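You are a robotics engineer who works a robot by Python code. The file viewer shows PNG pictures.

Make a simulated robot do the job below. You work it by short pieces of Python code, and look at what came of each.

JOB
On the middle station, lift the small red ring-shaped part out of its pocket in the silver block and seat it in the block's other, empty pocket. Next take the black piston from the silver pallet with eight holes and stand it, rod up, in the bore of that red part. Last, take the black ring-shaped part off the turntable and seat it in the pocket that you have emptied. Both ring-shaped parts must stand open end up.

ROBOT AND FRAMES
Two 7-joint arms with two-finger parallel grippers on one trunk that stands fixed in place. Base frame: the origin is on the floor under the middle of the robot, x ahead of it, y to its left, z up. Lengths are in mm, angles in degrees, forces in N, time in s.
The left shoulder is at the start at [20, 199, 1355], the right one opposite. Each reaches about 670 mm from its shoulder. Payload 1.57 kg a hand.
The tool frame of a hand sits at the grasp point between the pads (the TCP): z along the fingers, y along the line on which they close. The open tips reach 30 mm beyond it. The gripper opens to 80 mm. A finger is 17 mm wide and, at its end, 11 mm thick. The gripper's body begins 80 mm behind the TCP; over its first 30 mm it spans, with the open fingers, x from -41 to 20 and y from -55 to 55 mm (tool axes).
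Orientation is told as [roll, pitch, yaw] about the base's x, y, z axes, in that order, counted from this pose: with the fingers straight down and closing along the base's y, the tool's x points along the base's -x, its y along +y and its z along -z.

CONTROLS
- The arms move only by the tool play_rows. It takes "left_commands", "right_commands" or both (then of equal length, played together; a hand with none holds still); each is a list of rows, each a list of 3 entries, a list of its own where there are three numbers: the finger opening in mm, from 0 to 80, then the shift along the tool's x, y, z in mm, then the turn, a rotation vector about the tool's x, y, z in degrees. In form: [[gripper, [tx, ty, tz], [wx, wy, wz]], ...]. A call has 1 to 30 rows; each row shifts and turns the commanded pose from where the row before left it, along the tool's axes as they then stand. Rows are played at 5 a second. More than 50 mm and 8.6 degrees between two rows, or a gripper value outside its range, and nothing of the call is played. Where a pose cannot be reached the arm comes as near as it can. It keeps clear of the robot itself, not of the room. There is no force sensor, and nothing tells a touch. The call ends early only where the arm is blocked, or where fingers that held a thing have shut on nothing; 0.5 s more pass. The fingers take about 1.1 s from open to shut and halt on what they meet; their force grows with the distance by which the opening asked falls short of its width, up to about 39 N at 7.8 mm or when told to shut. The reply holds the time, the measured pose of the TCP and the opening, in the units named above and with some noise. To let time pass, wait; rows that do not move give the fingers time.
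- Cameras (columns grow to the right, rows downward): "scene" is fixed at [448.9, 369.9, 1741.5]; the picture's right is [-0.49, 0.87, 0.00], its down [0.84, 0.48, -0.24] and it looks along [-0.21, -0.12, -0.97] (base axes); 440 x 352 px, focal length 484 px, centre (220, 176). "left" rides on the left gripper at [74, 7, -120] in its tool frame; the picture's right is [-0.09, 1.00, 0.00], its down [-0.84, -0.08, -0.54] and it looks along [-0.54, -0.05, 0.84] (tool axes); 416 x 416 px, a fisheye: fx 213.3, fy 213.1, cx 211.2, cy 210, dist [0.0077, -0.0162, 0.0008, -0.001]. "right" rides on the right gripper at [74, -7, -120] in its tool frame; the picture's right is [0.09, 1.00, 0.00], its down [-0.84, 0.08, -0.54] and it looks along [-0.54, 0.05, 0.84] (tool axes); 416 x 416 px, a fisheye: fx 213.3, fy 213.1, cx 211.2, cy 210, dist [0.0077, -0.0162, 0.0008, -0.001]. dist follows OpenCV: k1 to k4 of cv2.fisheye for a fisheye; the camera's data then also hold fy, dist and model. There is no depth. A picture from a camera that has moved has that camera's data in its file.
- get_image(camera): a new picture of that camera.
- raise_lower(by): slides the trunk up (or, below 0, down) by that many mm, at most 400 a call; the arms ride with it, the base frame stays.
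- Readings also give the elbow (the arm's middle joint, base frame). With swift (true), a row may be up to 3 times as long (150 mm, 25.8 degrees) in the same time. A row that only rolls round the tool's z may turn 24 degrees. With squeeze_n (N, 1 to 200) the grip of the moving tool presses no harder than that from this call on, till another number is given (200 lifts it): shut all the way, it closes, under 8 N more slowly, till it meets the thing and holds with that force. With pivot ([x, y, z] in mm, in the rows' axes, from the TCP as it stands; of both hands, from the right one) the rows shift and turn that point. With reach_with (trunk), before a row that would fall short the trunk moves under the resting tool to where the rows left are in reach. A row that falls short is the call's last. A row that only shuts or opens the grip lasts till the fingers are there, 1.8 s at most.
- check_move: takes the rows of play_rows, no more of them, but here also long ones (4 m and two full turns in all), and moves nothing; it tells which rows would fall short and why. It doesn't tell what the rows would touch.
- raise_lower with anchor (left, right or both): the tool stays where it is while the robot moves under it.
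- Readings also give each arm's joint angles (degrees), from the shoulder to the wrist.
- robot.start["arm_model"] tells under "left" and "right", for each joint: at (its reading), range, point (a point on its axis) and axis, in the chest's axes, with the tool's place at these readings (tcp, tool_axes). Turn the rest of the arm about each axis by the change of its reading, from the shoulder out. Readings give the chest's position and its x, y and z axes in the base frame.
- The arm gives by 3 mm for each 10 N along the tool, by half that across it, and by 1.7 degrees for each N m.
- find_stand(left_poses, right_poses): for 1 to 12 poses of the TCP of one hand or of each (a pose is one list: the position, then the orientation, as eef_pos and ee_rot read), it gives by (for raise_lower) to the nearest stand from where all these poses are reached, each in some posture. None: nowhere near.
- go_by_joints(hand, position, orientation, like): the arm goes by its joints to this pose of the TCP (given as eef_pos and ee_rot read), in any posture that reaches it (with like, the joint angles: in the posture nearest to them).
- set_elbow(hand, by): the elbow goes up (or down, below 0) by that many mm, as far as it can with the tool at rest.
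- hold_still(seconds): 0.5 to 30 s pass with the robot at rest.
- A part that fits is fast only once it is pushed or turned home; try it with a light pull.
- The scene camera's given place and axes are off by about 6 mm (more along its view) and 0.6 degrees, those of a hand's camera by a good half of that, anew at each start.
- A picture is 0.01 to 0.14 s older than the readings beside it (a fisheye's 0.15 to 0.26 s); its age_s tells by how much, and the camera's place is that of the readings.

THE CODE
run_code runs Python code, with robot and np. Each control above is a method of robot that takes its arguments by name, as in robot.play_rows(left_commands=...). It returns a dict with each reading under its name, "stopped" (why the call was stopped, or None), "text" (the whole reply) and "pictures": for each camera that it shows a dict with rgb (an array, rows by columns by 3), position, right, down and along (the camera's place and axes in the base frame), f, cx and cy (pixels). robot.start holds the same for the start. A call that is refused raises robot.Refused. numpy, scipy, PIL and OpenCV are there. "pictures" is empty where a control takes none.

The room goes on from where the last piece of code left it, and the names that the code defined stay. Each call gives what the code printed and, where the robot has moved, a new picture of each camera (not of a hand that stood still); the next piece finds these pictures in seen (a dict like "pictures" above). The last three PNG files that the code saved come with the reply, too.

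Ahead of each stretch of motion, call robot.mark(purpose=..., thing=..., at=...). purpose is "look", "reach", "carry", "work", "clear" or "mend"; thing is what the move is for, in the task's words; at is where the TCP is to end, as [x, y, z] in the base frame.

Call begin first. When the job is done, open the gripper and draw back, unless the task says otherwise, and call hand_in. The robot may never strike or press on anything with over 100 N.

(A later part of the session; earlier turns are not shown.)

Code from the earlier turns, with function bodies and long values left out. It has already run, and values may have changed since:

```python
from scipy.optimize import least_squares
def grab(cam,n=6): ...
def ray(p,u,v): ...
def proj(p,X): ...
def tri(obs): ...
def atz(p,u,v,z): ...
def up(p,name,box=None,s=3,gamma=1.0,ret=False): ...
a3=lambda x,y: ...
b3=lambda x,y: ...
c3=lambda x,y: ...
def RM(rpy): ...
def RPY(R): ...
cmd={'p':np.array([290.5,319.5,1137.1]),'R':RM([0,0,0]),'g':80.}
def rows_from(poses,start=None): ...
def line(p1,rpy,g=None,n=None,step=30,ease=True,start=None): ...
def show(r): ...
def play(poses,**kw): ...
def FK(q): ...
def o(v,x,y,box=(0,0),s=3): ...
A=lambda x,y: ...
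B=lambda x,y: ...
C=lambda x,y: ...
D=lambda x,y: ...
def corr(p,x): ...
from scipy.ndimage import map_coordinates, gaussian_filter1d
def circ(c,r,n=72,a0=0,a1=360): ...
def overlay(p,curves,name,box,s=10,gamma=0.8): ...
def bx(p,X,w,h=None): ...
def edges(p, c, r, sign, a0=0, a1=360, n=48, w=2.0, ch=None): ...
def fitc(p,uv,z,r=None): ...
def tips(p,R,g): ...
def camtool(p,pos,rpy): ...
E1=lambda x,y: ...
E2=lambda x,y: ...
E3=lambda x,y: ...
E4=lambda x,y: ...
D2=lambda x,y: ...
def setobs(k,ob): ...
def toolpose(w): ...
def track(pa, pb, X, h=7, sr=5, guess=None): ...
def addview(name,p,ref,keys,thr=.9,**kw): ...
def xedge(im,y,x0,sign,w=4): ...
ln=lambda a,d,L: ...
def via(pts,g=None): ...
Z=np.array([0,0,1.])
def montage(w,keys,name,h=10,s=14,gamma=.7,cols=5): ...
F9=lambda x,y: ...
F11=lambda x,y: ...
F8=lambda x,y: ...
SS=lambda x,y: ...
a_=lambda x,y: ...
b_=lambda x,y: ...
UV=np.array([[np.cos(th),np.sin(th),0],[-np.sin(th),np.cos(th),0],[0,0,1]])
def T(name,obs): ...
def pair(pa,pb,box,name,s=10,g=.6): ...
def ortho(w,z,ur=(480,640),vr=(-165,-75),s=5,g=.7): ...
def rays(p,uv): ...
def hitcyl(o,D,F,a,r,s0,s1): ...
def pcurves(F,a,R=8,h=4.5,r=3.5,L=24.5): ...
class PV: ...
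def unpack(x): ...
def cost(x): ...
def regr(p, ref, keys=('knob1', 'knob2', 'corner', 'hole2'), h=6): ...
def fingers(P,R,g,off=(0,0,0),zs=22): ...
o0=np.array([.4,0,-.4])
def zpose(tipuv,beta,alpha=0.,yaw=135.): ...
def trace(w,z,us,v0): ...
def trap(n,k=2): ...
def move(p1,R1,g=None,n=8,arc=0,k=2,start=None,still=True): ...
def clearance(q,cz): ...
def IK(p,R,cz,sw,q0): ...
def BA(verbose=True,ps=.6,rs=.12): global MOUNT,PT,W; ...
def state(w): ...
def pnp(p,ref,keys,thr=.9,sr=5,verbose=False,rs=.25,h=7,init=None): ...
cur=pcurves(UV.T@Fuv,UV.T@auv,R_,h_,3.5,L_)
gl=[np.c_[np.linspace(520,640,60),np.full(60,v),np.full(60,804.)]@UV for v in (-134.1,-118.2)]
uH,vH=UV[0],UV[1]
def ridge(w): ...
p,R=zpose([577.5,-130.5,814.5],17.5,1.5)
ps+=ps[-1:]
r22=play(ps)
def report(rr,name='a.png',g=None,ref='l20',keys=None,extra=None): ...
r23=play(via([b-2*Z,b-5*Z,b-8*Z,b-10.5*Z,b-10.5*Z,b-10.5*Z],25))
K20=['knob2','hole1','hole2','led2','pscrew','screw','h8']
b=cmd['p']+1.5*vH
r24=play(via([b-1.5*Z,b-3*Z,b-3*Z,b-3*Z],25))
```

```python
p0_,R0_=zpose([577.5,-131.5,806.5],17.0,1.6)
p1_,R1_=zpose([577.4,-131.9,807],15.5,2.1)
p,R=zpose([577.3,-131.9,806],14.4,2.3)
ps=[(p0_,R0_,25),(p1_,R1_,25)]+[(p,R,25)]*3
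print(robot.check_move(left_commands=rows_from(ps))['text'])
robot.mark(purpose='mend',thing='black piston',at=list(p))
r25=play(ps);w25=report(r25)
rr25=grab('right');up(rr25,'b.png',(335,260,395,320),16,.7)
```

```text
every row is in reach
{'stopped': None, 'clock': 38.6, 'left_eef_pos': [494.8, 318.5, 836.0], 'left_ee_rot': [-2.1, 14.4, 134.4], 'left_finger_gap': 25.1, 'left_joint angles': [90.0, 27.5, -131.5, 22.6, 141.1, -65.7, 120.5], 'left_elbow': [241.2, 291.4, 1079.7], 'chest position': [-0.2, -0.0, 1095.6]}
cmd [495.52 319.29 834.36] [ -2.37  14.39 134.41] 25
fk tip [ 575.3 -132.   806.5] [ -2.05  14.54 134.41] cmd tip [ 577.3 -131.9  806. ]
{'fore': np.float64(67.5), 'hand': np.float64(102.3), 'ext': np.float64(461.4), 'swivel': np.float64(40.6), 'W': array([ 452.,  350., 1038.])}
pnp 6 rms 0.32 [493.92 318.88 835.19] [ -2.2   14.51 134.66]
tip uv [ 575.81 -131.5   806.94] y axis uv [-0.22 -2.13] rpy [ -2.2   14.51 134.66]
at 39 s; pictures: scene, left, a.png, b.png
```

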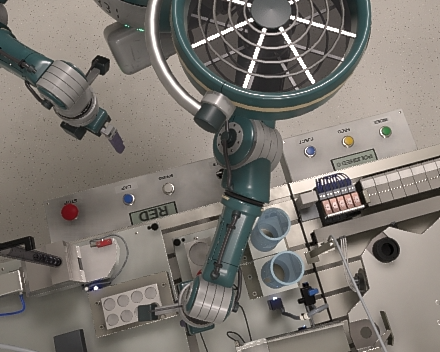

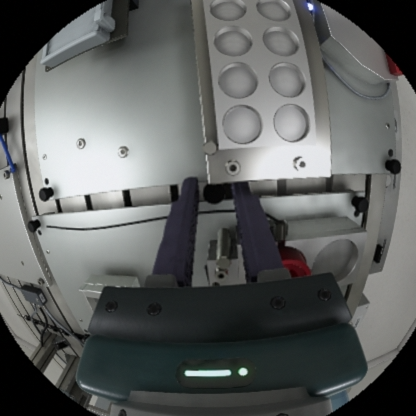

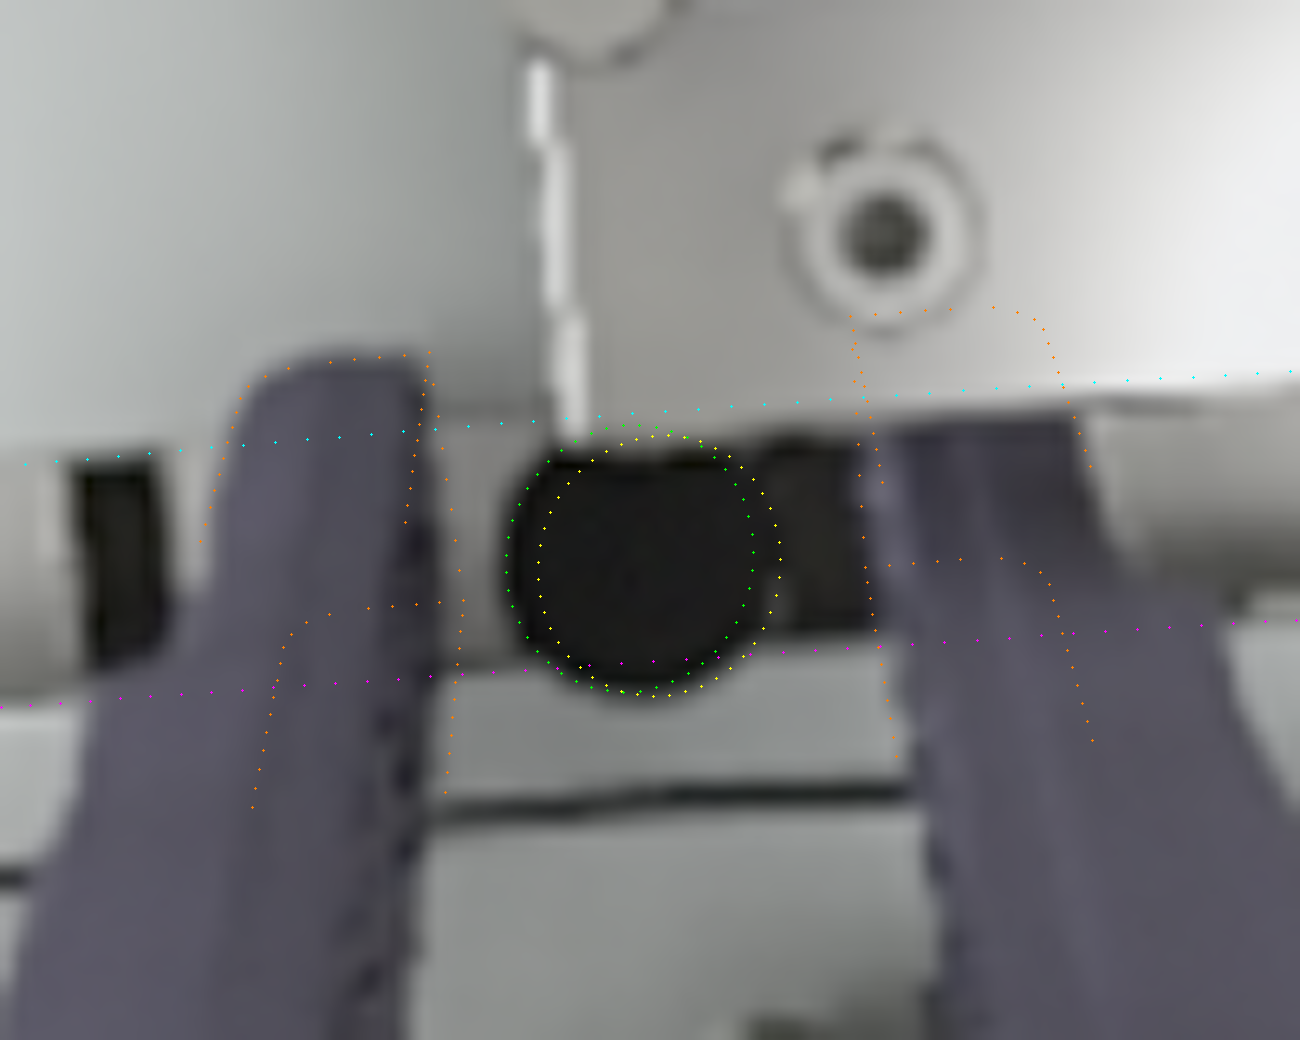

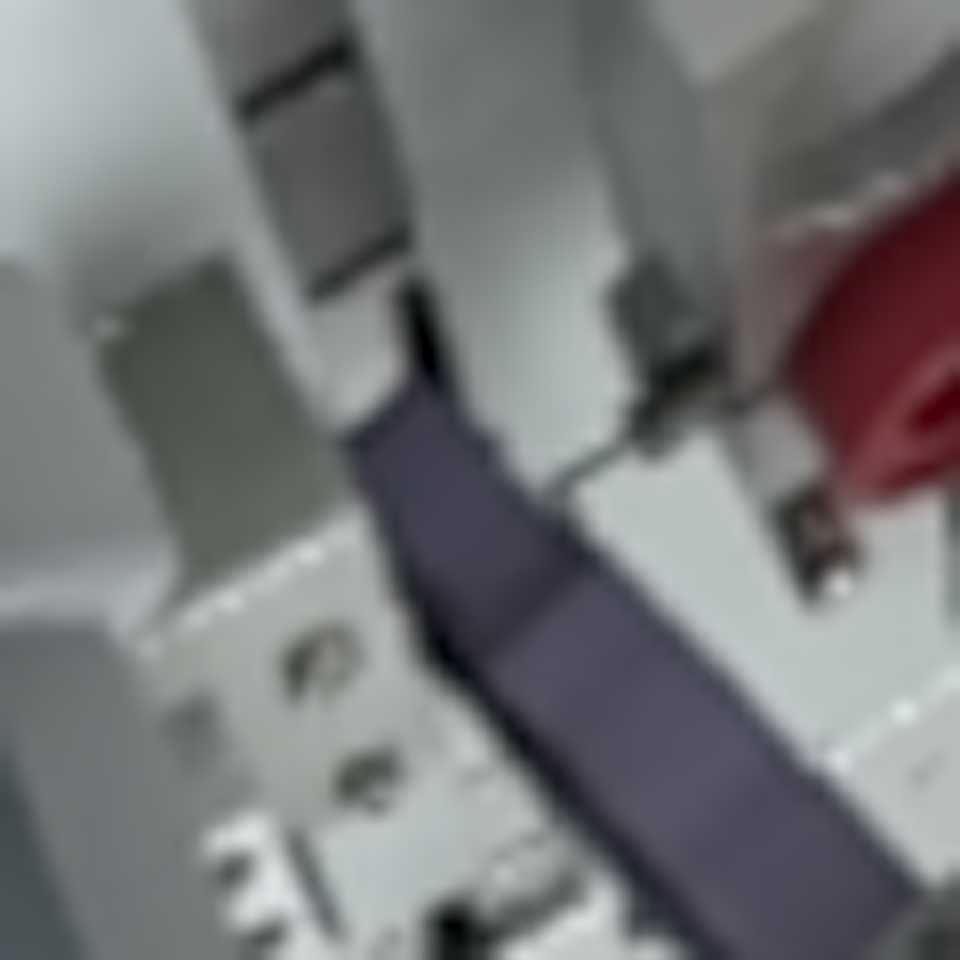

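```python
b=cmd['p']+0.6*vH-0.3*uH
r26=play(via([b-1.5*Z,b-3*Z,b-4*Z,b-4*Z,b-4*Z],25))
w26=report(r26)
rr26=grab('right');up(rr26,'b.png',(335,260,395,320),16,.7)
```

```text
{'stopped': None, 'clock': 39.7, 'left_eef_pos': [494.8, 318.7, 835.8], 'left_ee_rot': [-2.0, 14.8, 134.5], 'left_finger_gap': 25.1, 'left_joint angles': [90.2, 28.1, -131.3, 23.6, 141.0, -65.2, 120.7], 'left_elbow': [240.3, 295.7, 1078.7], 'chest position': [0.2, 0.5, 1095.6]}
cmd [494.89 319.5  830.36] [ -2.37  14.39 134.41] 25
fk tip [ 575.2 -131.6  806.1] [ -1.92  14.87 134.56] cmd tip [ 577.  -131.3  802. ]
{'fore': np.float64(66.5), 'hand': np.float64(100.6), 'ext': np.float64(461.0), 'swivel': np.float64(40.3), 'W': array([ 451.,  352., 1037.])}
pnp 7 rms 0.34 [493.9  319.02 834.52] [ -1.98  14.53 134.72]
tip uv [ 575.79 -131.39  806.27] y axis uv [-0.21 -1.92] rpy [ -1.98  14.53 134.72]
at 40 s; pictures: scene, a.png, b.png
```

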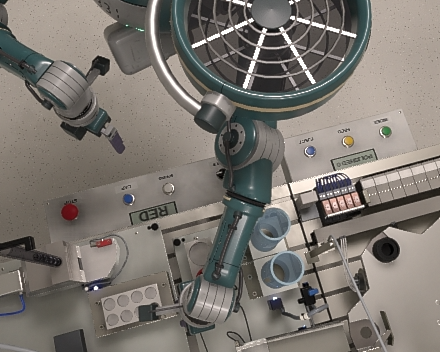

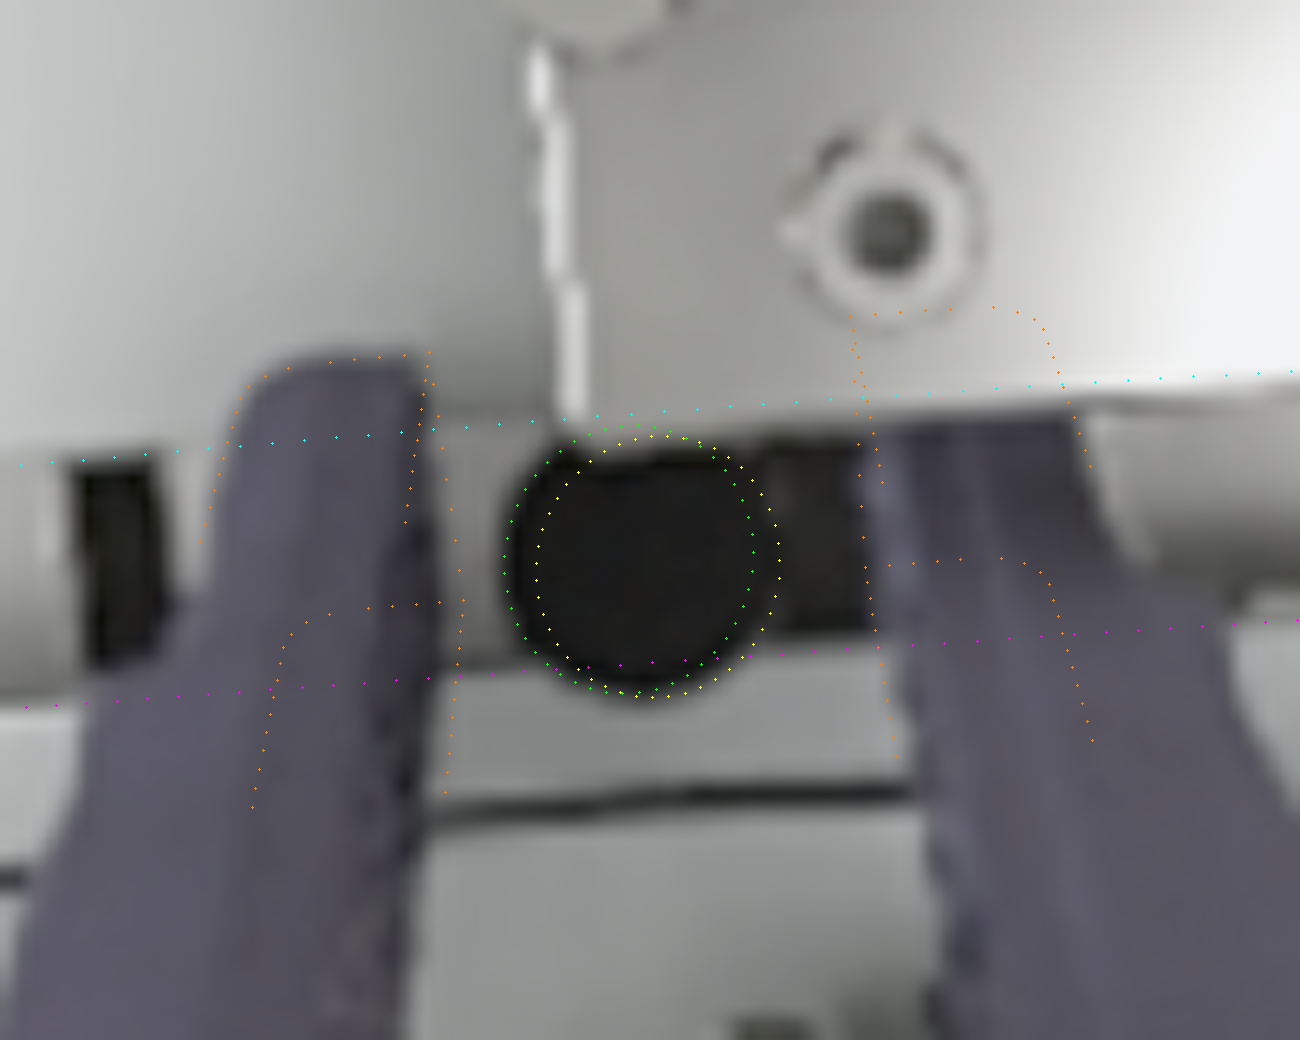

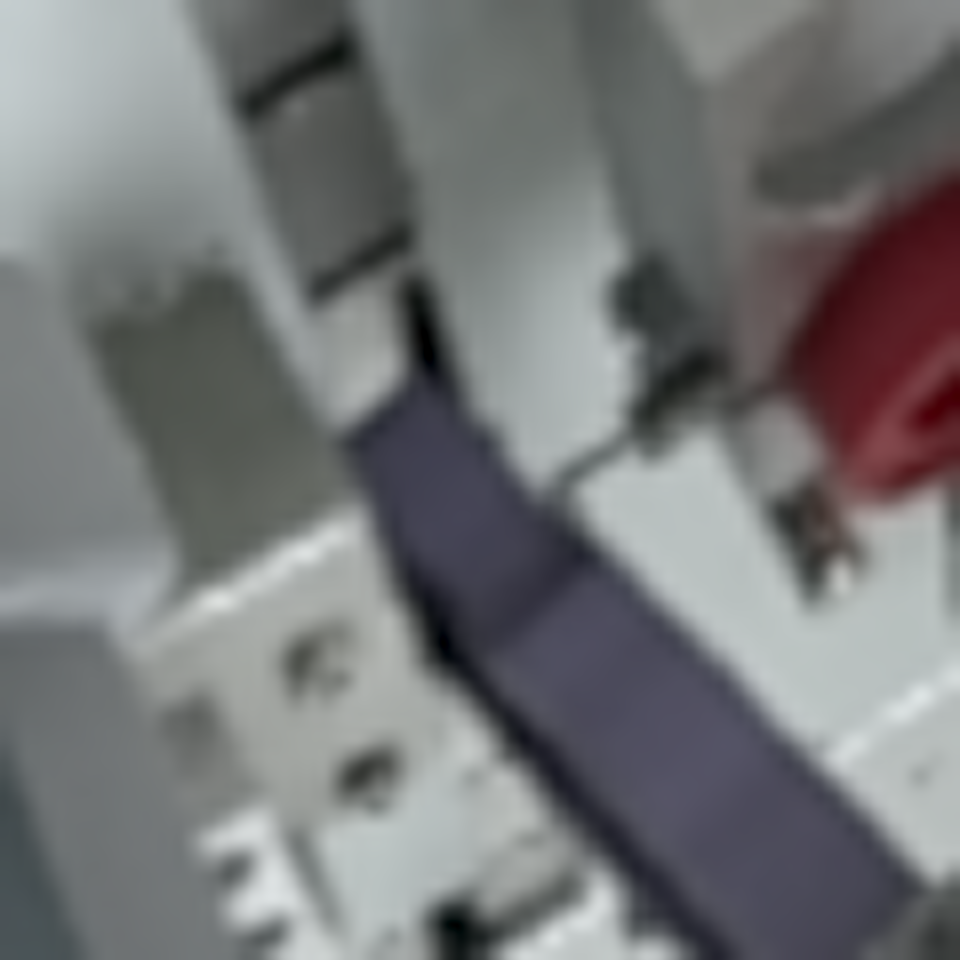

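```python
ps=[(*zpose([577.1,-131.4,807],15.2,2.0),25),(*zpose([577.1,-131.4,808.5],17,1.3),25),(*zpose([577.1,-131.4,808],18.3,0.7),25)]+[(*zpose([577.1,-131.4,805.3],18.3,0.7),25)]*3
print(robot.check_move(left_commands=rows_from(ps))['text'])
robot.mark(purpose='mend',thing='black piston',at=list(ps[-1][0]))
r27=play(ps);w27=report(r27)
rr27=grab('right');sc27=grab('scene');up(rr27,'b.png',(335,260,395,320),16,.7)
```

```text
every row is in reach
{'stopped': None, 'clock': 41.0, 'left_eef_pos': [493.9, 320.6, 835.5], 'left_ee_rot': [-0.7, 18.5, 134.7], 'left_finger_gap': 24.9, 'left_joint angles': [88.6, 31.7, -121.7, 25.3, 135.6, -65.1, 119.5], 'left_elbow': [233.2, 305.7, 1076.5], 'chest position': [0.7, -0.6, 1094.6]}
cmd [494.24 321.42 833.12] [ -0.74  18.3  134.77] 25
fk tip [ 575.5 -132.2  806.3] [ -0.74  18.49 134.72] cmd tip [ 577.1 -131.4  805.3]
{'fore': np.float64(55.3), 'hand': np.float64(87.1), 'ext': np.float64(460.4), 'swivel': np.float64(31.3), 'W': array([ 445.,  365., 1033.])}
pnp 7 rms 0.24 [493.46 320.13 833.47] [ -0.91  18.13 134.89]
tip uv [ 575.74 -132.05  805.76] y axis uv [-0.17 -0.87] rpy [ -0.91  18.13 134.89]
at 41 s; pictures: scene, left, a.png, b.png
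```

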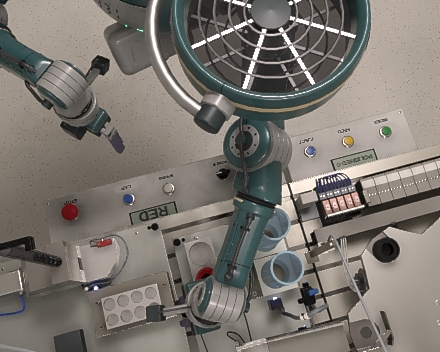

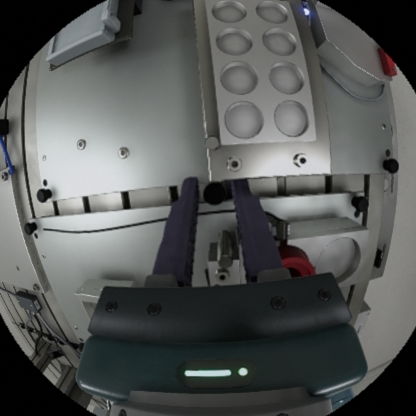

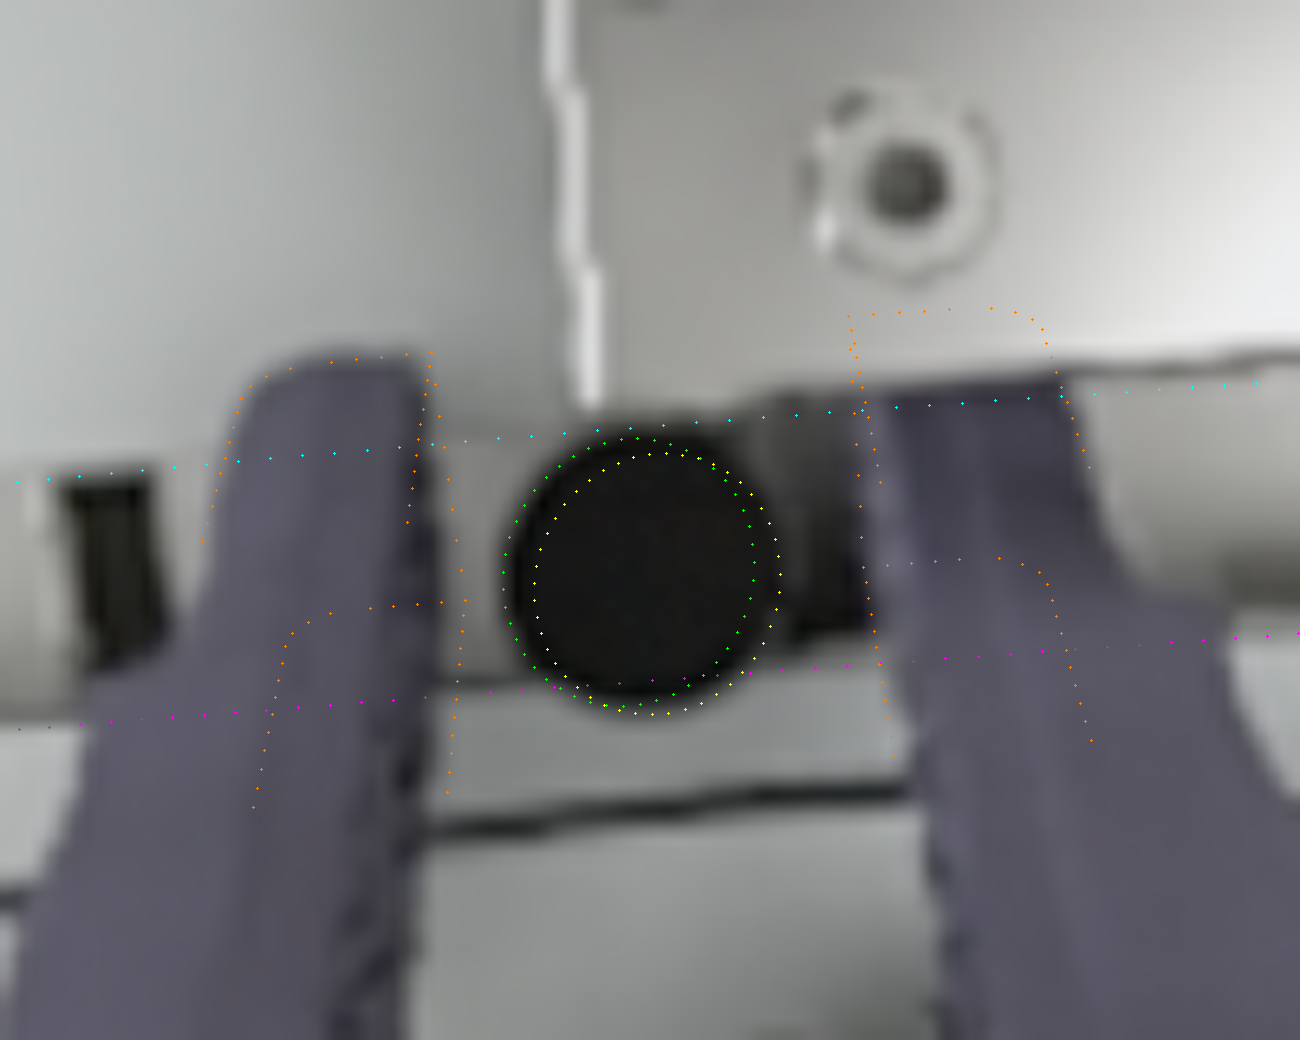

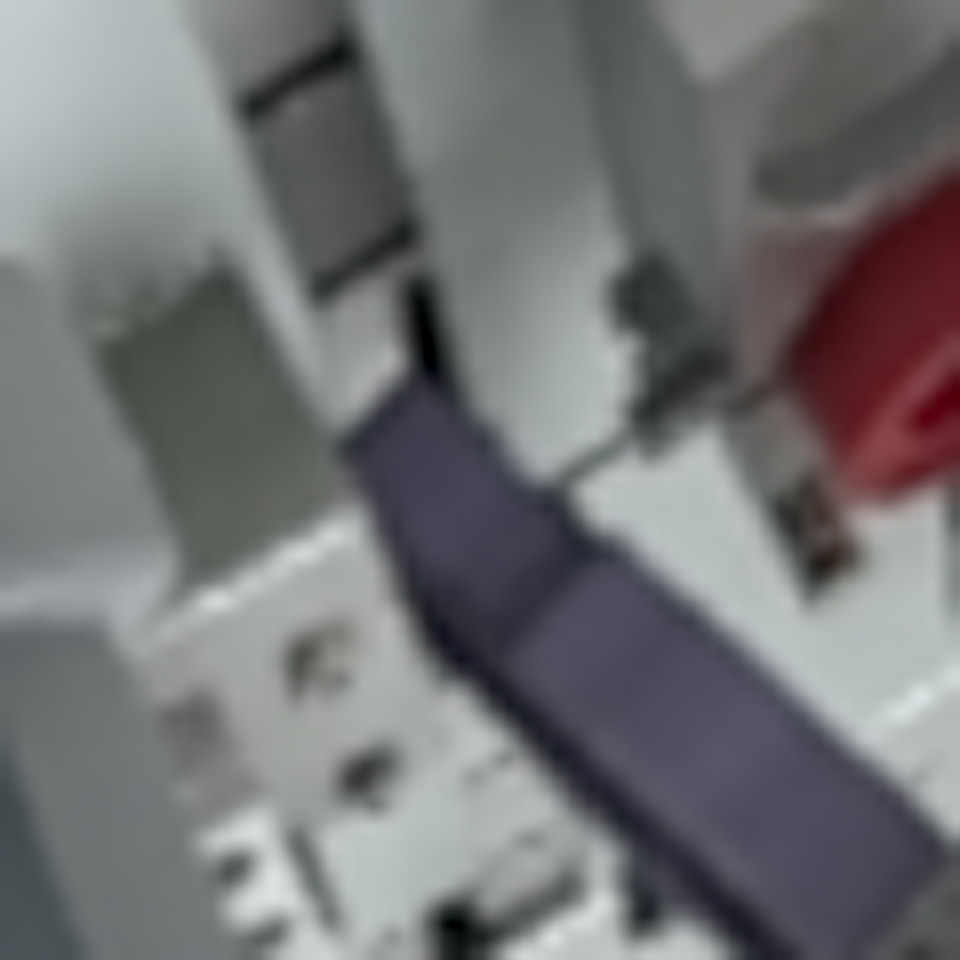

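```python
ps=[(*zpose([575.6,-130.6,805.8],18.3,0.4),22)]*3+[(*zpose([574.1,-130.6,805.8],18.3,0.1),19)]*4
robot.mark(purpose='mend',thing='black piston',at=list(ps[-1][0]))
r28=play(ps);w28=report(r28)
rr28=grab('right');sc28=grab('scene');pair(rr27,rr28,(345,265,380,305),'b.png',20,.7)
```

```text
{'stopped': None, 'clock': 42.5, 'left_eef_pos': [491.3, 319.6, 834.6], 'left_ee_rot': [-0.1, 18.5, 134.9], 'left_finger_gap': 18.6, 'left_joint angles': [88.8, 32.3, -121.7, 26.6, 135.6, -65.1, 120.0], 'left_elbow': [232.6, 307.3, 1076.9], 'chest position': [0.8, -0.6, 1094.6]}
cmd [491.76 320.07 833.62] [ -0.11  18.3  134.97] 19
fk tip [ 572.2 -131.5  805.3] [ -0.01  18.49 134.92] cmd tip [ 574.1 -130.6  805.8]
{'fore': np.float64(54.6), 'hand': np.float64(86.0), 'ext': np.float64(459.8), 'swivel': np.float64(31.2), 'W': array([ 444.,  365., 1032.])}
pnp 7 rms 0.27 [491.36 318.88 832.95] [ -0.22  18.18 135.08]
tip uv [ 573.05 -131.48  805.24] y axis uv [-0.15 -0.21] rpy [ -0.22  18.18 135.08]
at 43 s; pictures: scene, left, a.png, b.png
```

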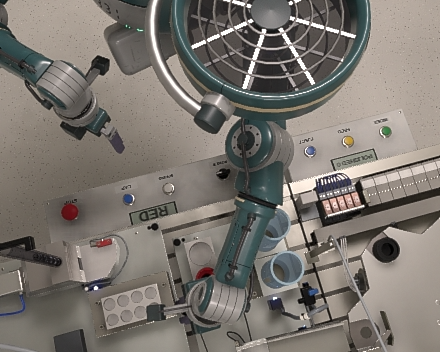

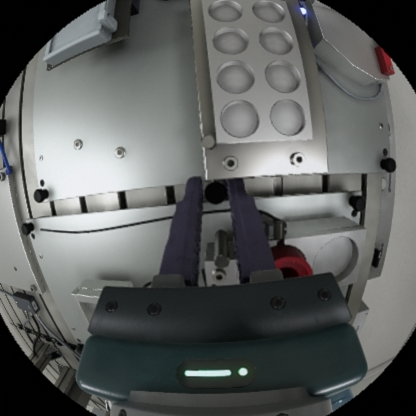

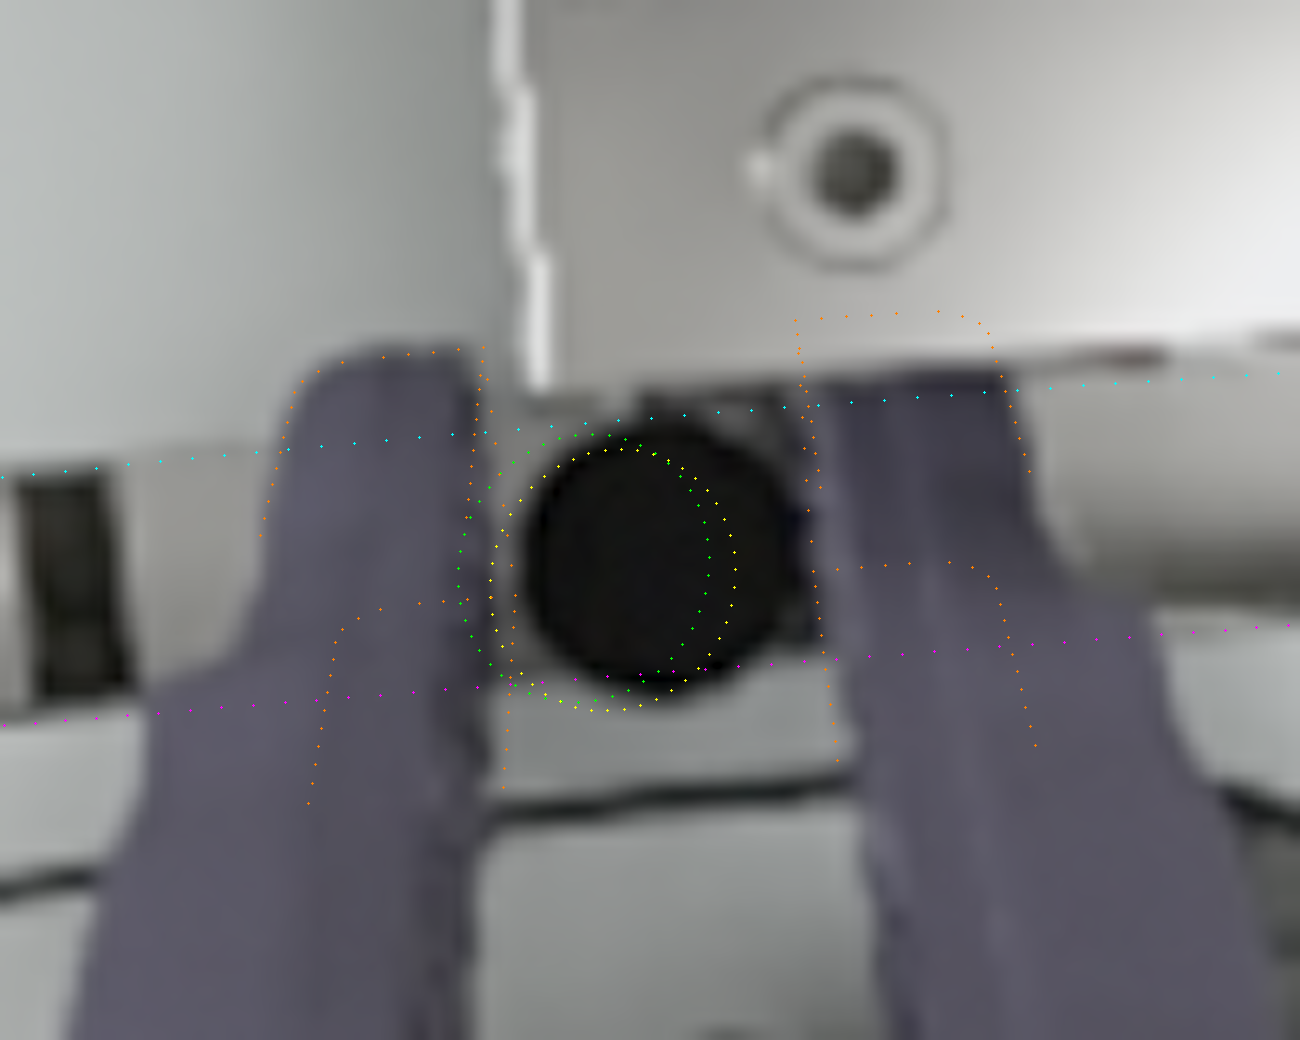

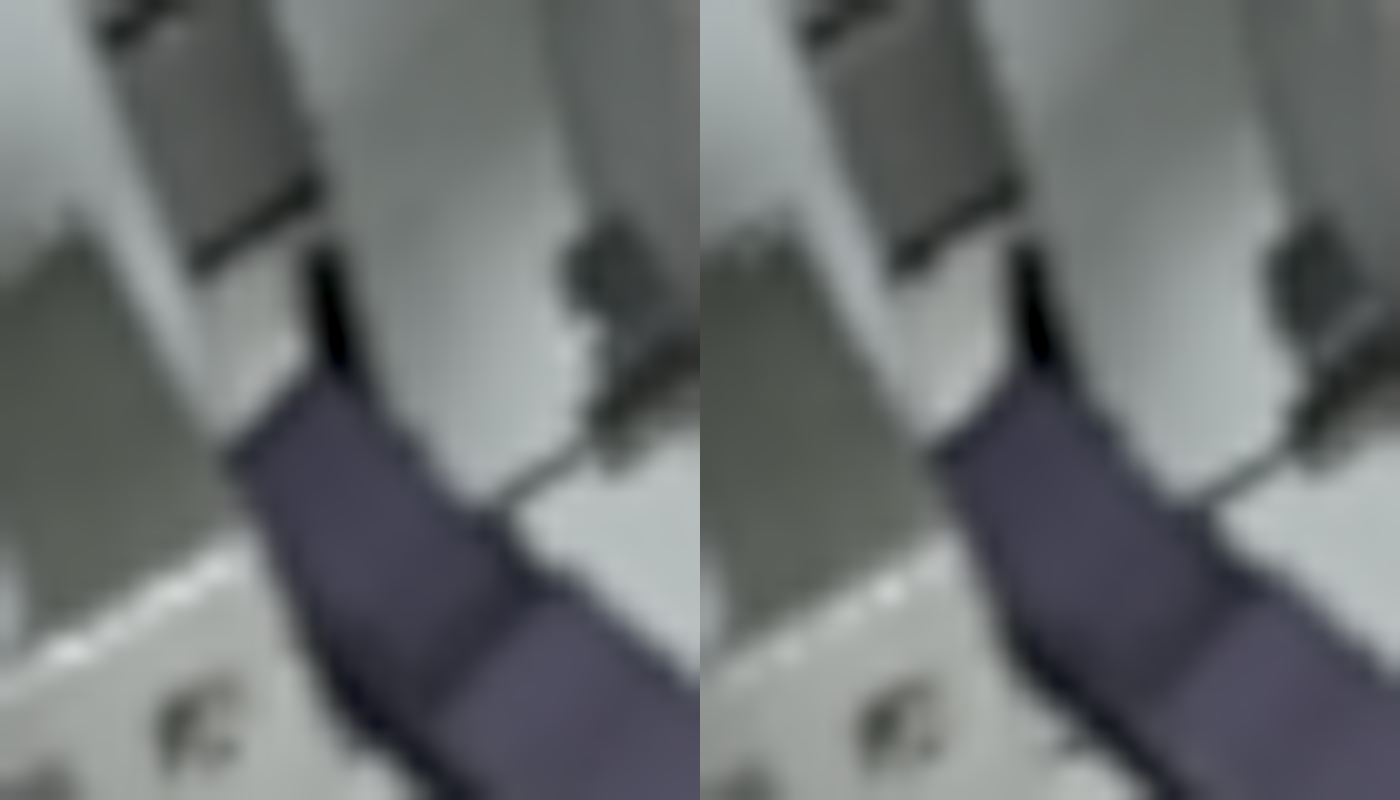

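```python
pz=zpose([572.4,-130.3,805.8],18.3,0.0)
robot.mark(purpose='mend',thing='black piston',at=list(pz[0]))
r29=play([(*pz,19)])
r29=play([(*pz,0)]*2,squeeze_n=6);w29=report(r29,extra=[])
rr29=grab('right');sc29=grab('scene');pair(rr28,rr29,(345,265,380,305),'b.png',20,.7)
```

```text
{'stopped': None, 'clock': 43.0, 'left_eef_pos': [490.9, 319.2, 834.6], 'left_ee_rot': [-0.5, 18.7, 134.8], 'left_finger_gap': 18.1, 'left_joint angles': [89.9, 33.8, -122.2, 30.4, 134.7, -63.4, 121.7], 'left_elbow': [232.1, 314.6, 1082.0], 'chest position': [0.5, 0.7, 1094.5]}
cmd [490.38 319.12 833.62] [  0.   18.3 135. ] 19
{'stopped': None, 'clock': 44.0, 'left_eef_pos': [489.8, 319.4, 834.4], 'left_ee_rot': [-0.2, 18.7, 135.3], 'left_finger_gap': 17.5, 'left_joint angles': [90.2, 34.2, -122.3, 31.3, 134.6, -63.0, 122.2], 'left_elbow': [230.2, 313.1, 1078.8], 'chest position': [0.3, 0.3, 1094.6]}
cmd [490.38 319.12 833.62] [  0.   18.3 135. ] 0
fk tip [ 571.1 -131.6  806. ] [ -0.27  18.71 135.15] cmd tip [ 572.4 -130.3  805.8]
{'fore': np.float64(55.5), 'hand': np.float64(85.0), 'ext': np.float64(457.1), 'swivel': np.float64(31.1), 'W': array([ 442.,  364., 1033.])}
pnp 7 rms 0.28 [490.36 317.92 833.13] [ -0.37  18.28 135.33]
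tip uv [ 571.79 -131.5   805.44] y axis uv [-0.44 -0.35] rpy [ -0.37  18.28 135.33]
at 44 s; pictures: scene, a.png, b.png
```

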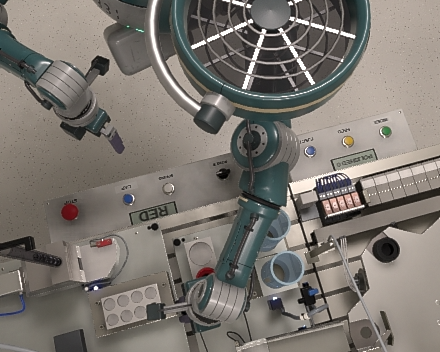

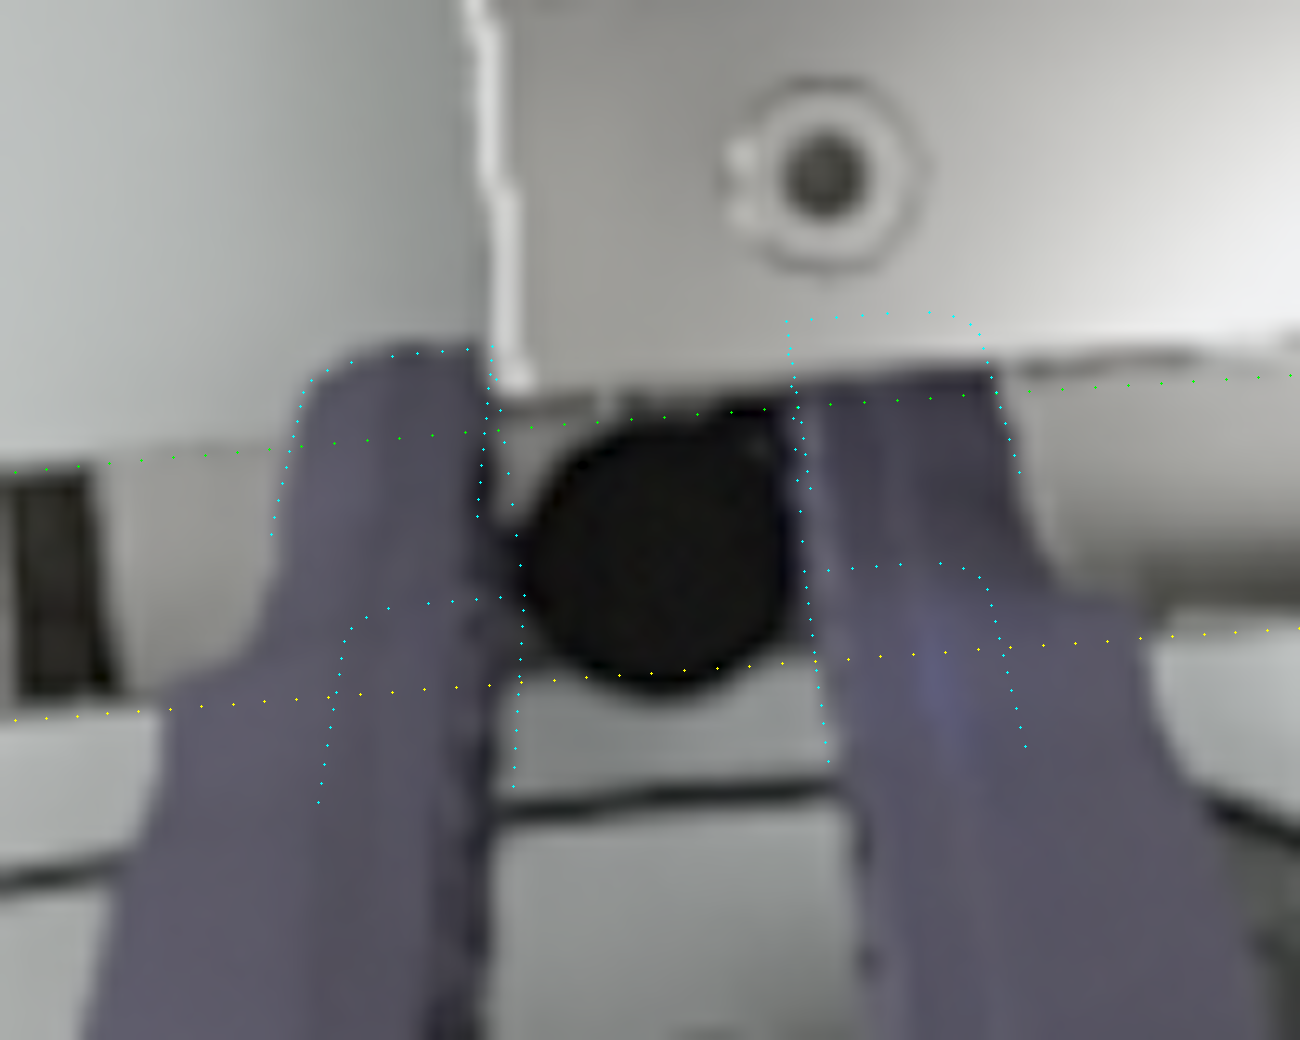

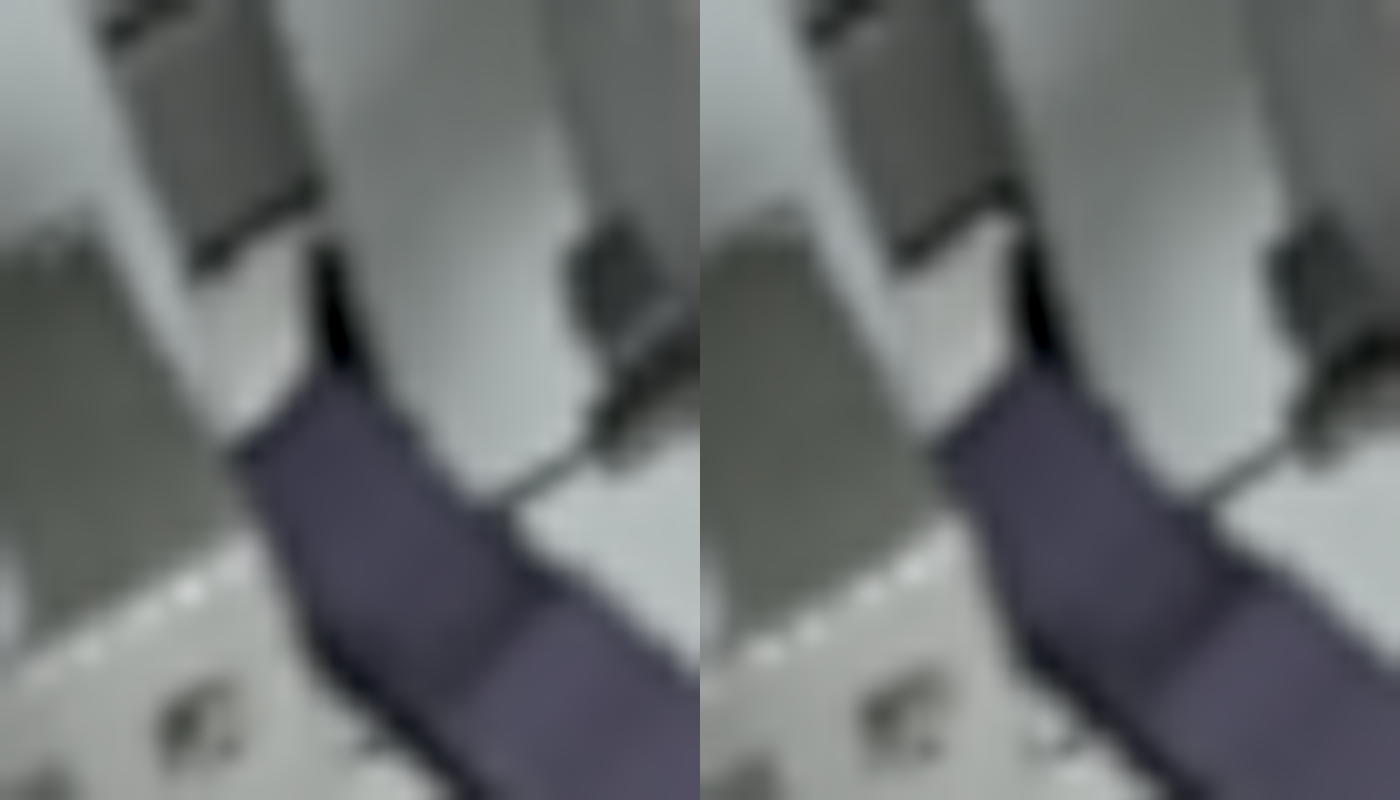

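```python
def headpx(p,c0=(215.7,193.1),r=10.7,a0=20,a1=160):
    im=p['rgb'].mean(2);pts=[]
    for a in np.radians(np.r_[np.linspace(40,135,20),np.linspace(205,240,8)]):
        n=np.array([np.cos(a),np.sin(a)]);s=np.arange(r-3,r+3,.05);q=np.array(c0)+s[:,None]*n
        g=gaussian_filter1d(map_coordinates(im,[q[:,1]-.5,q[:,0]-.5],order=3),8,order=1);pts.append(q[g[10:-10].argmax()+10])
    pts=np.array(pts);s=least_squares(lambda x:np.linalg.norm(pts-x[:2],axis=1)-x[2],[*c0,r],loss='soft_l1',f_scale=.2);return s.x.round(2)
print('before',headpx(w29))
pz=zpose([572.4,-130.9,808.8],19.6,0.0)
robot.mark(purpose='mend',thing='black piston',at=list(pz[0]))
r30=play([(*pz,0)]*3);w30=report(r30,extra=[]);print(headpx(w30))
rr30=grab('right');pair(rr29,rr30,(345,265,380,305),'b.png',20,.7)
```

```text
before [215.84 193.2   11.18]
{'stopped': None, 'clock': 44.7, 'left_eef_pos': [490.3, 318.1, 834.8], 'left_ee_rot': [-0.2, 19.5, 134.8], 'left_finger_gap': 17.9, 'left_joint angles': [90.1, 34.8, -121.7, 31.6, 134.9, -62.8, 121.3], 'left_elbow': [231.1, 316.0, 1080.0], 'chest position': [1.1, 0.1, 1095.6]}
cmd [490.36 319.14 836.4 ] [  0.   19.6 135. ] 0
fk tip [ 571.4 -131.8  807.9] [ -0.21  19.53 134.81] cmd tip [ 572.4 -130.9  808.8]
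{'fore': np.float64(55.3), 'hand': np.float64(82.6), 'ext': np.float64(456.9), 'swivel': np.float64(30.6), 'W': array([ 440.,  367., 1033.])}
pnp 7 rms 0.25 [490.29 317.98 833.7 ] [ -0.42  19.05 135.07]
tip uv [ 571.76 -131.78  806.14] y axis uv [-0.21 -0.39] rpy [ -0.42  19.05 135.07]
[215.86 193.49  11.15]
at 45 s; pictures: scene, a.png, b.png
```

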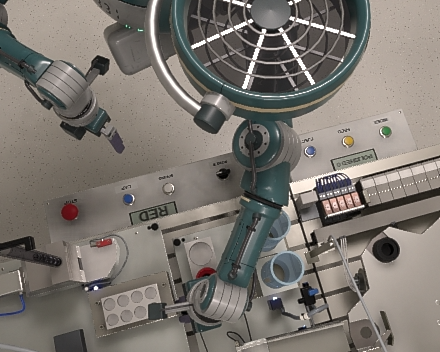

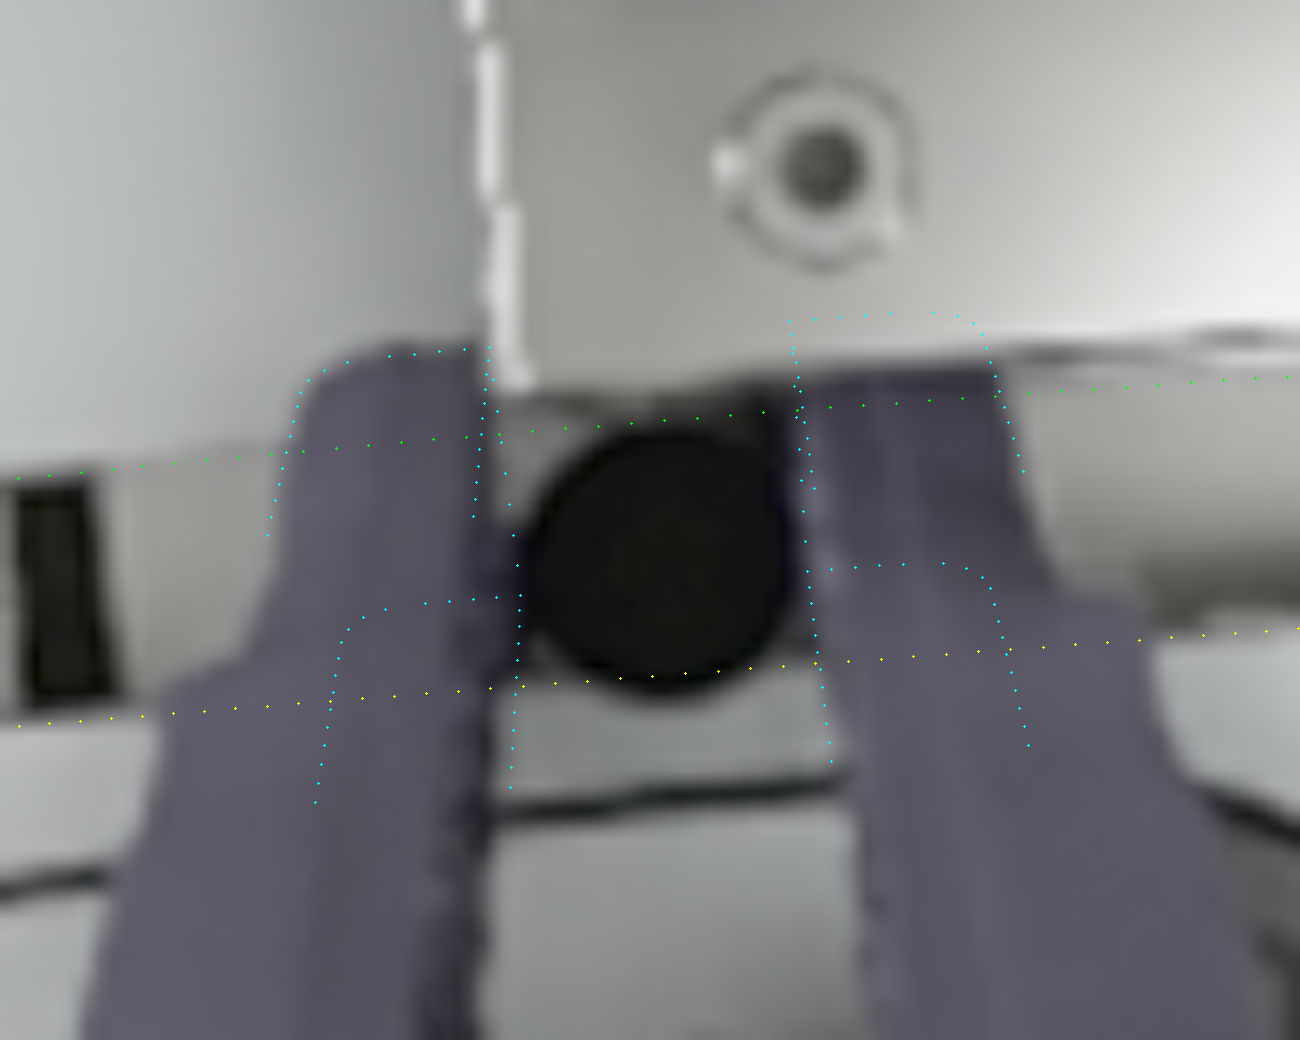

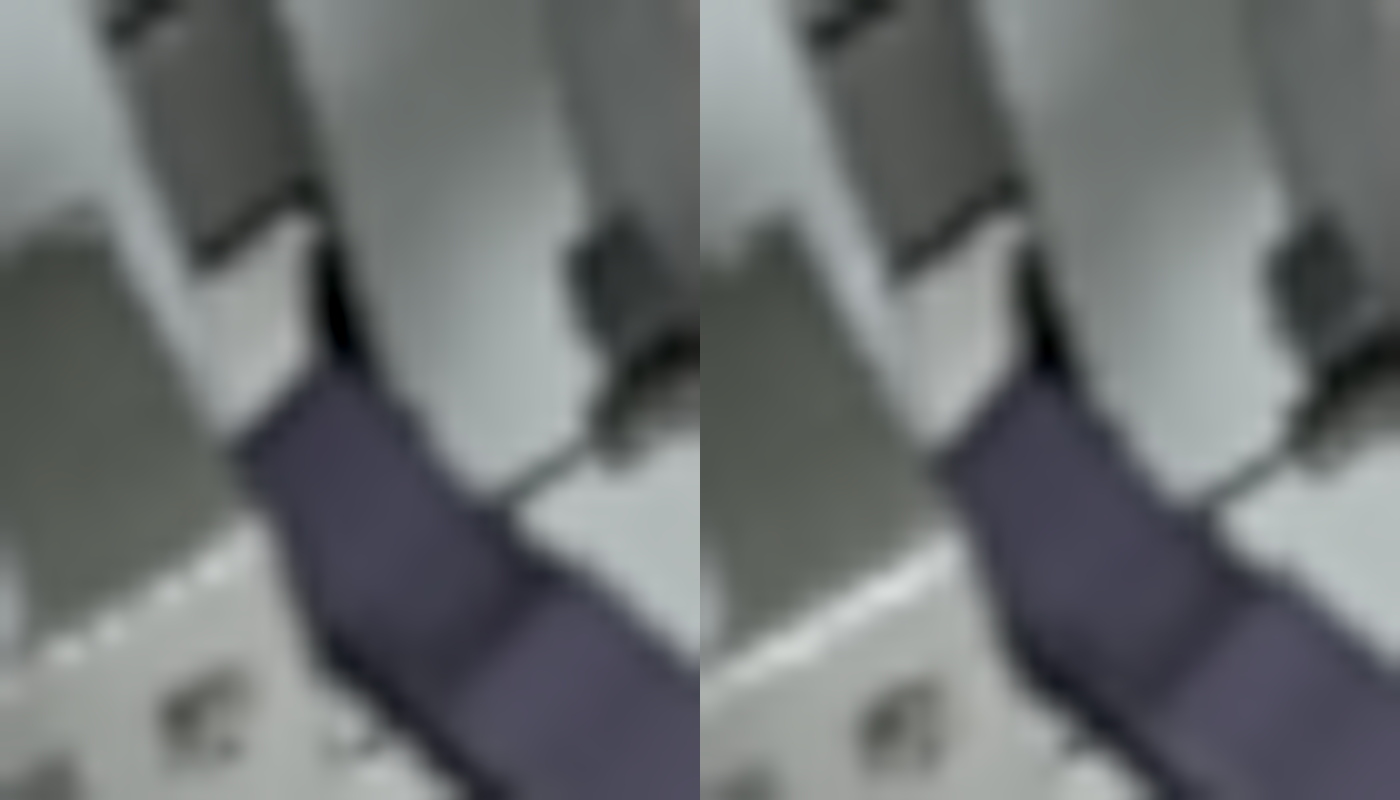

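```python
pz=zpose([572.4,-130.9,811.3],21.0,0.0)
r31=play([(*pz,0)]*4);w31=report(r31,extra=[]);print(headpx(w31))
rr31=grab('right');pair(rr29,rr31,(345,265,380,305),'b.png',20,.7)
```

```text
{'stopped': None, 'clock': 45.6, 'left_eef_pos': [489.9, 318.2, 835.3], 'left_ee_rot': [0.0, 20.8, 135.0], 'left_finger_gap': 17.3, 'left_joint angles': [90.3, 36.4, -121.2, 33.7, 135.1, -61.6, 121.3], 'left_elbow': [228.1, 320.2, 1085.3], 'chest position': [1.1, -0.1, 1095.6]}
cmd [489.88 319.61 838.65] [  0.  21. 135.] 0
fk tip [ 571.4 -131.4  808.2] [ -0.02  20.77 135.08] cmd tip [ 572.4 -130.9  811.3]
{'fore': np.float64(53.0), 'hand': np.float64(77.2), 'ext': np.float64(455.5), 'swivel': np.float64(29.9), 'W': array([ 437.,  371., 1032.])}
pnp 7 rms 0.21 [489.74 318.06 834.11] [ -0.11  20.52 135.31]
tip uv [ 571.31 -132.04  806.81] y axis uv [-0.35 -0.1 ] rpy [ -0.11  20.52 135.31]
[215.95 193.55  11.14]
at 46 s; pictures: scene, a.png, b.png
```

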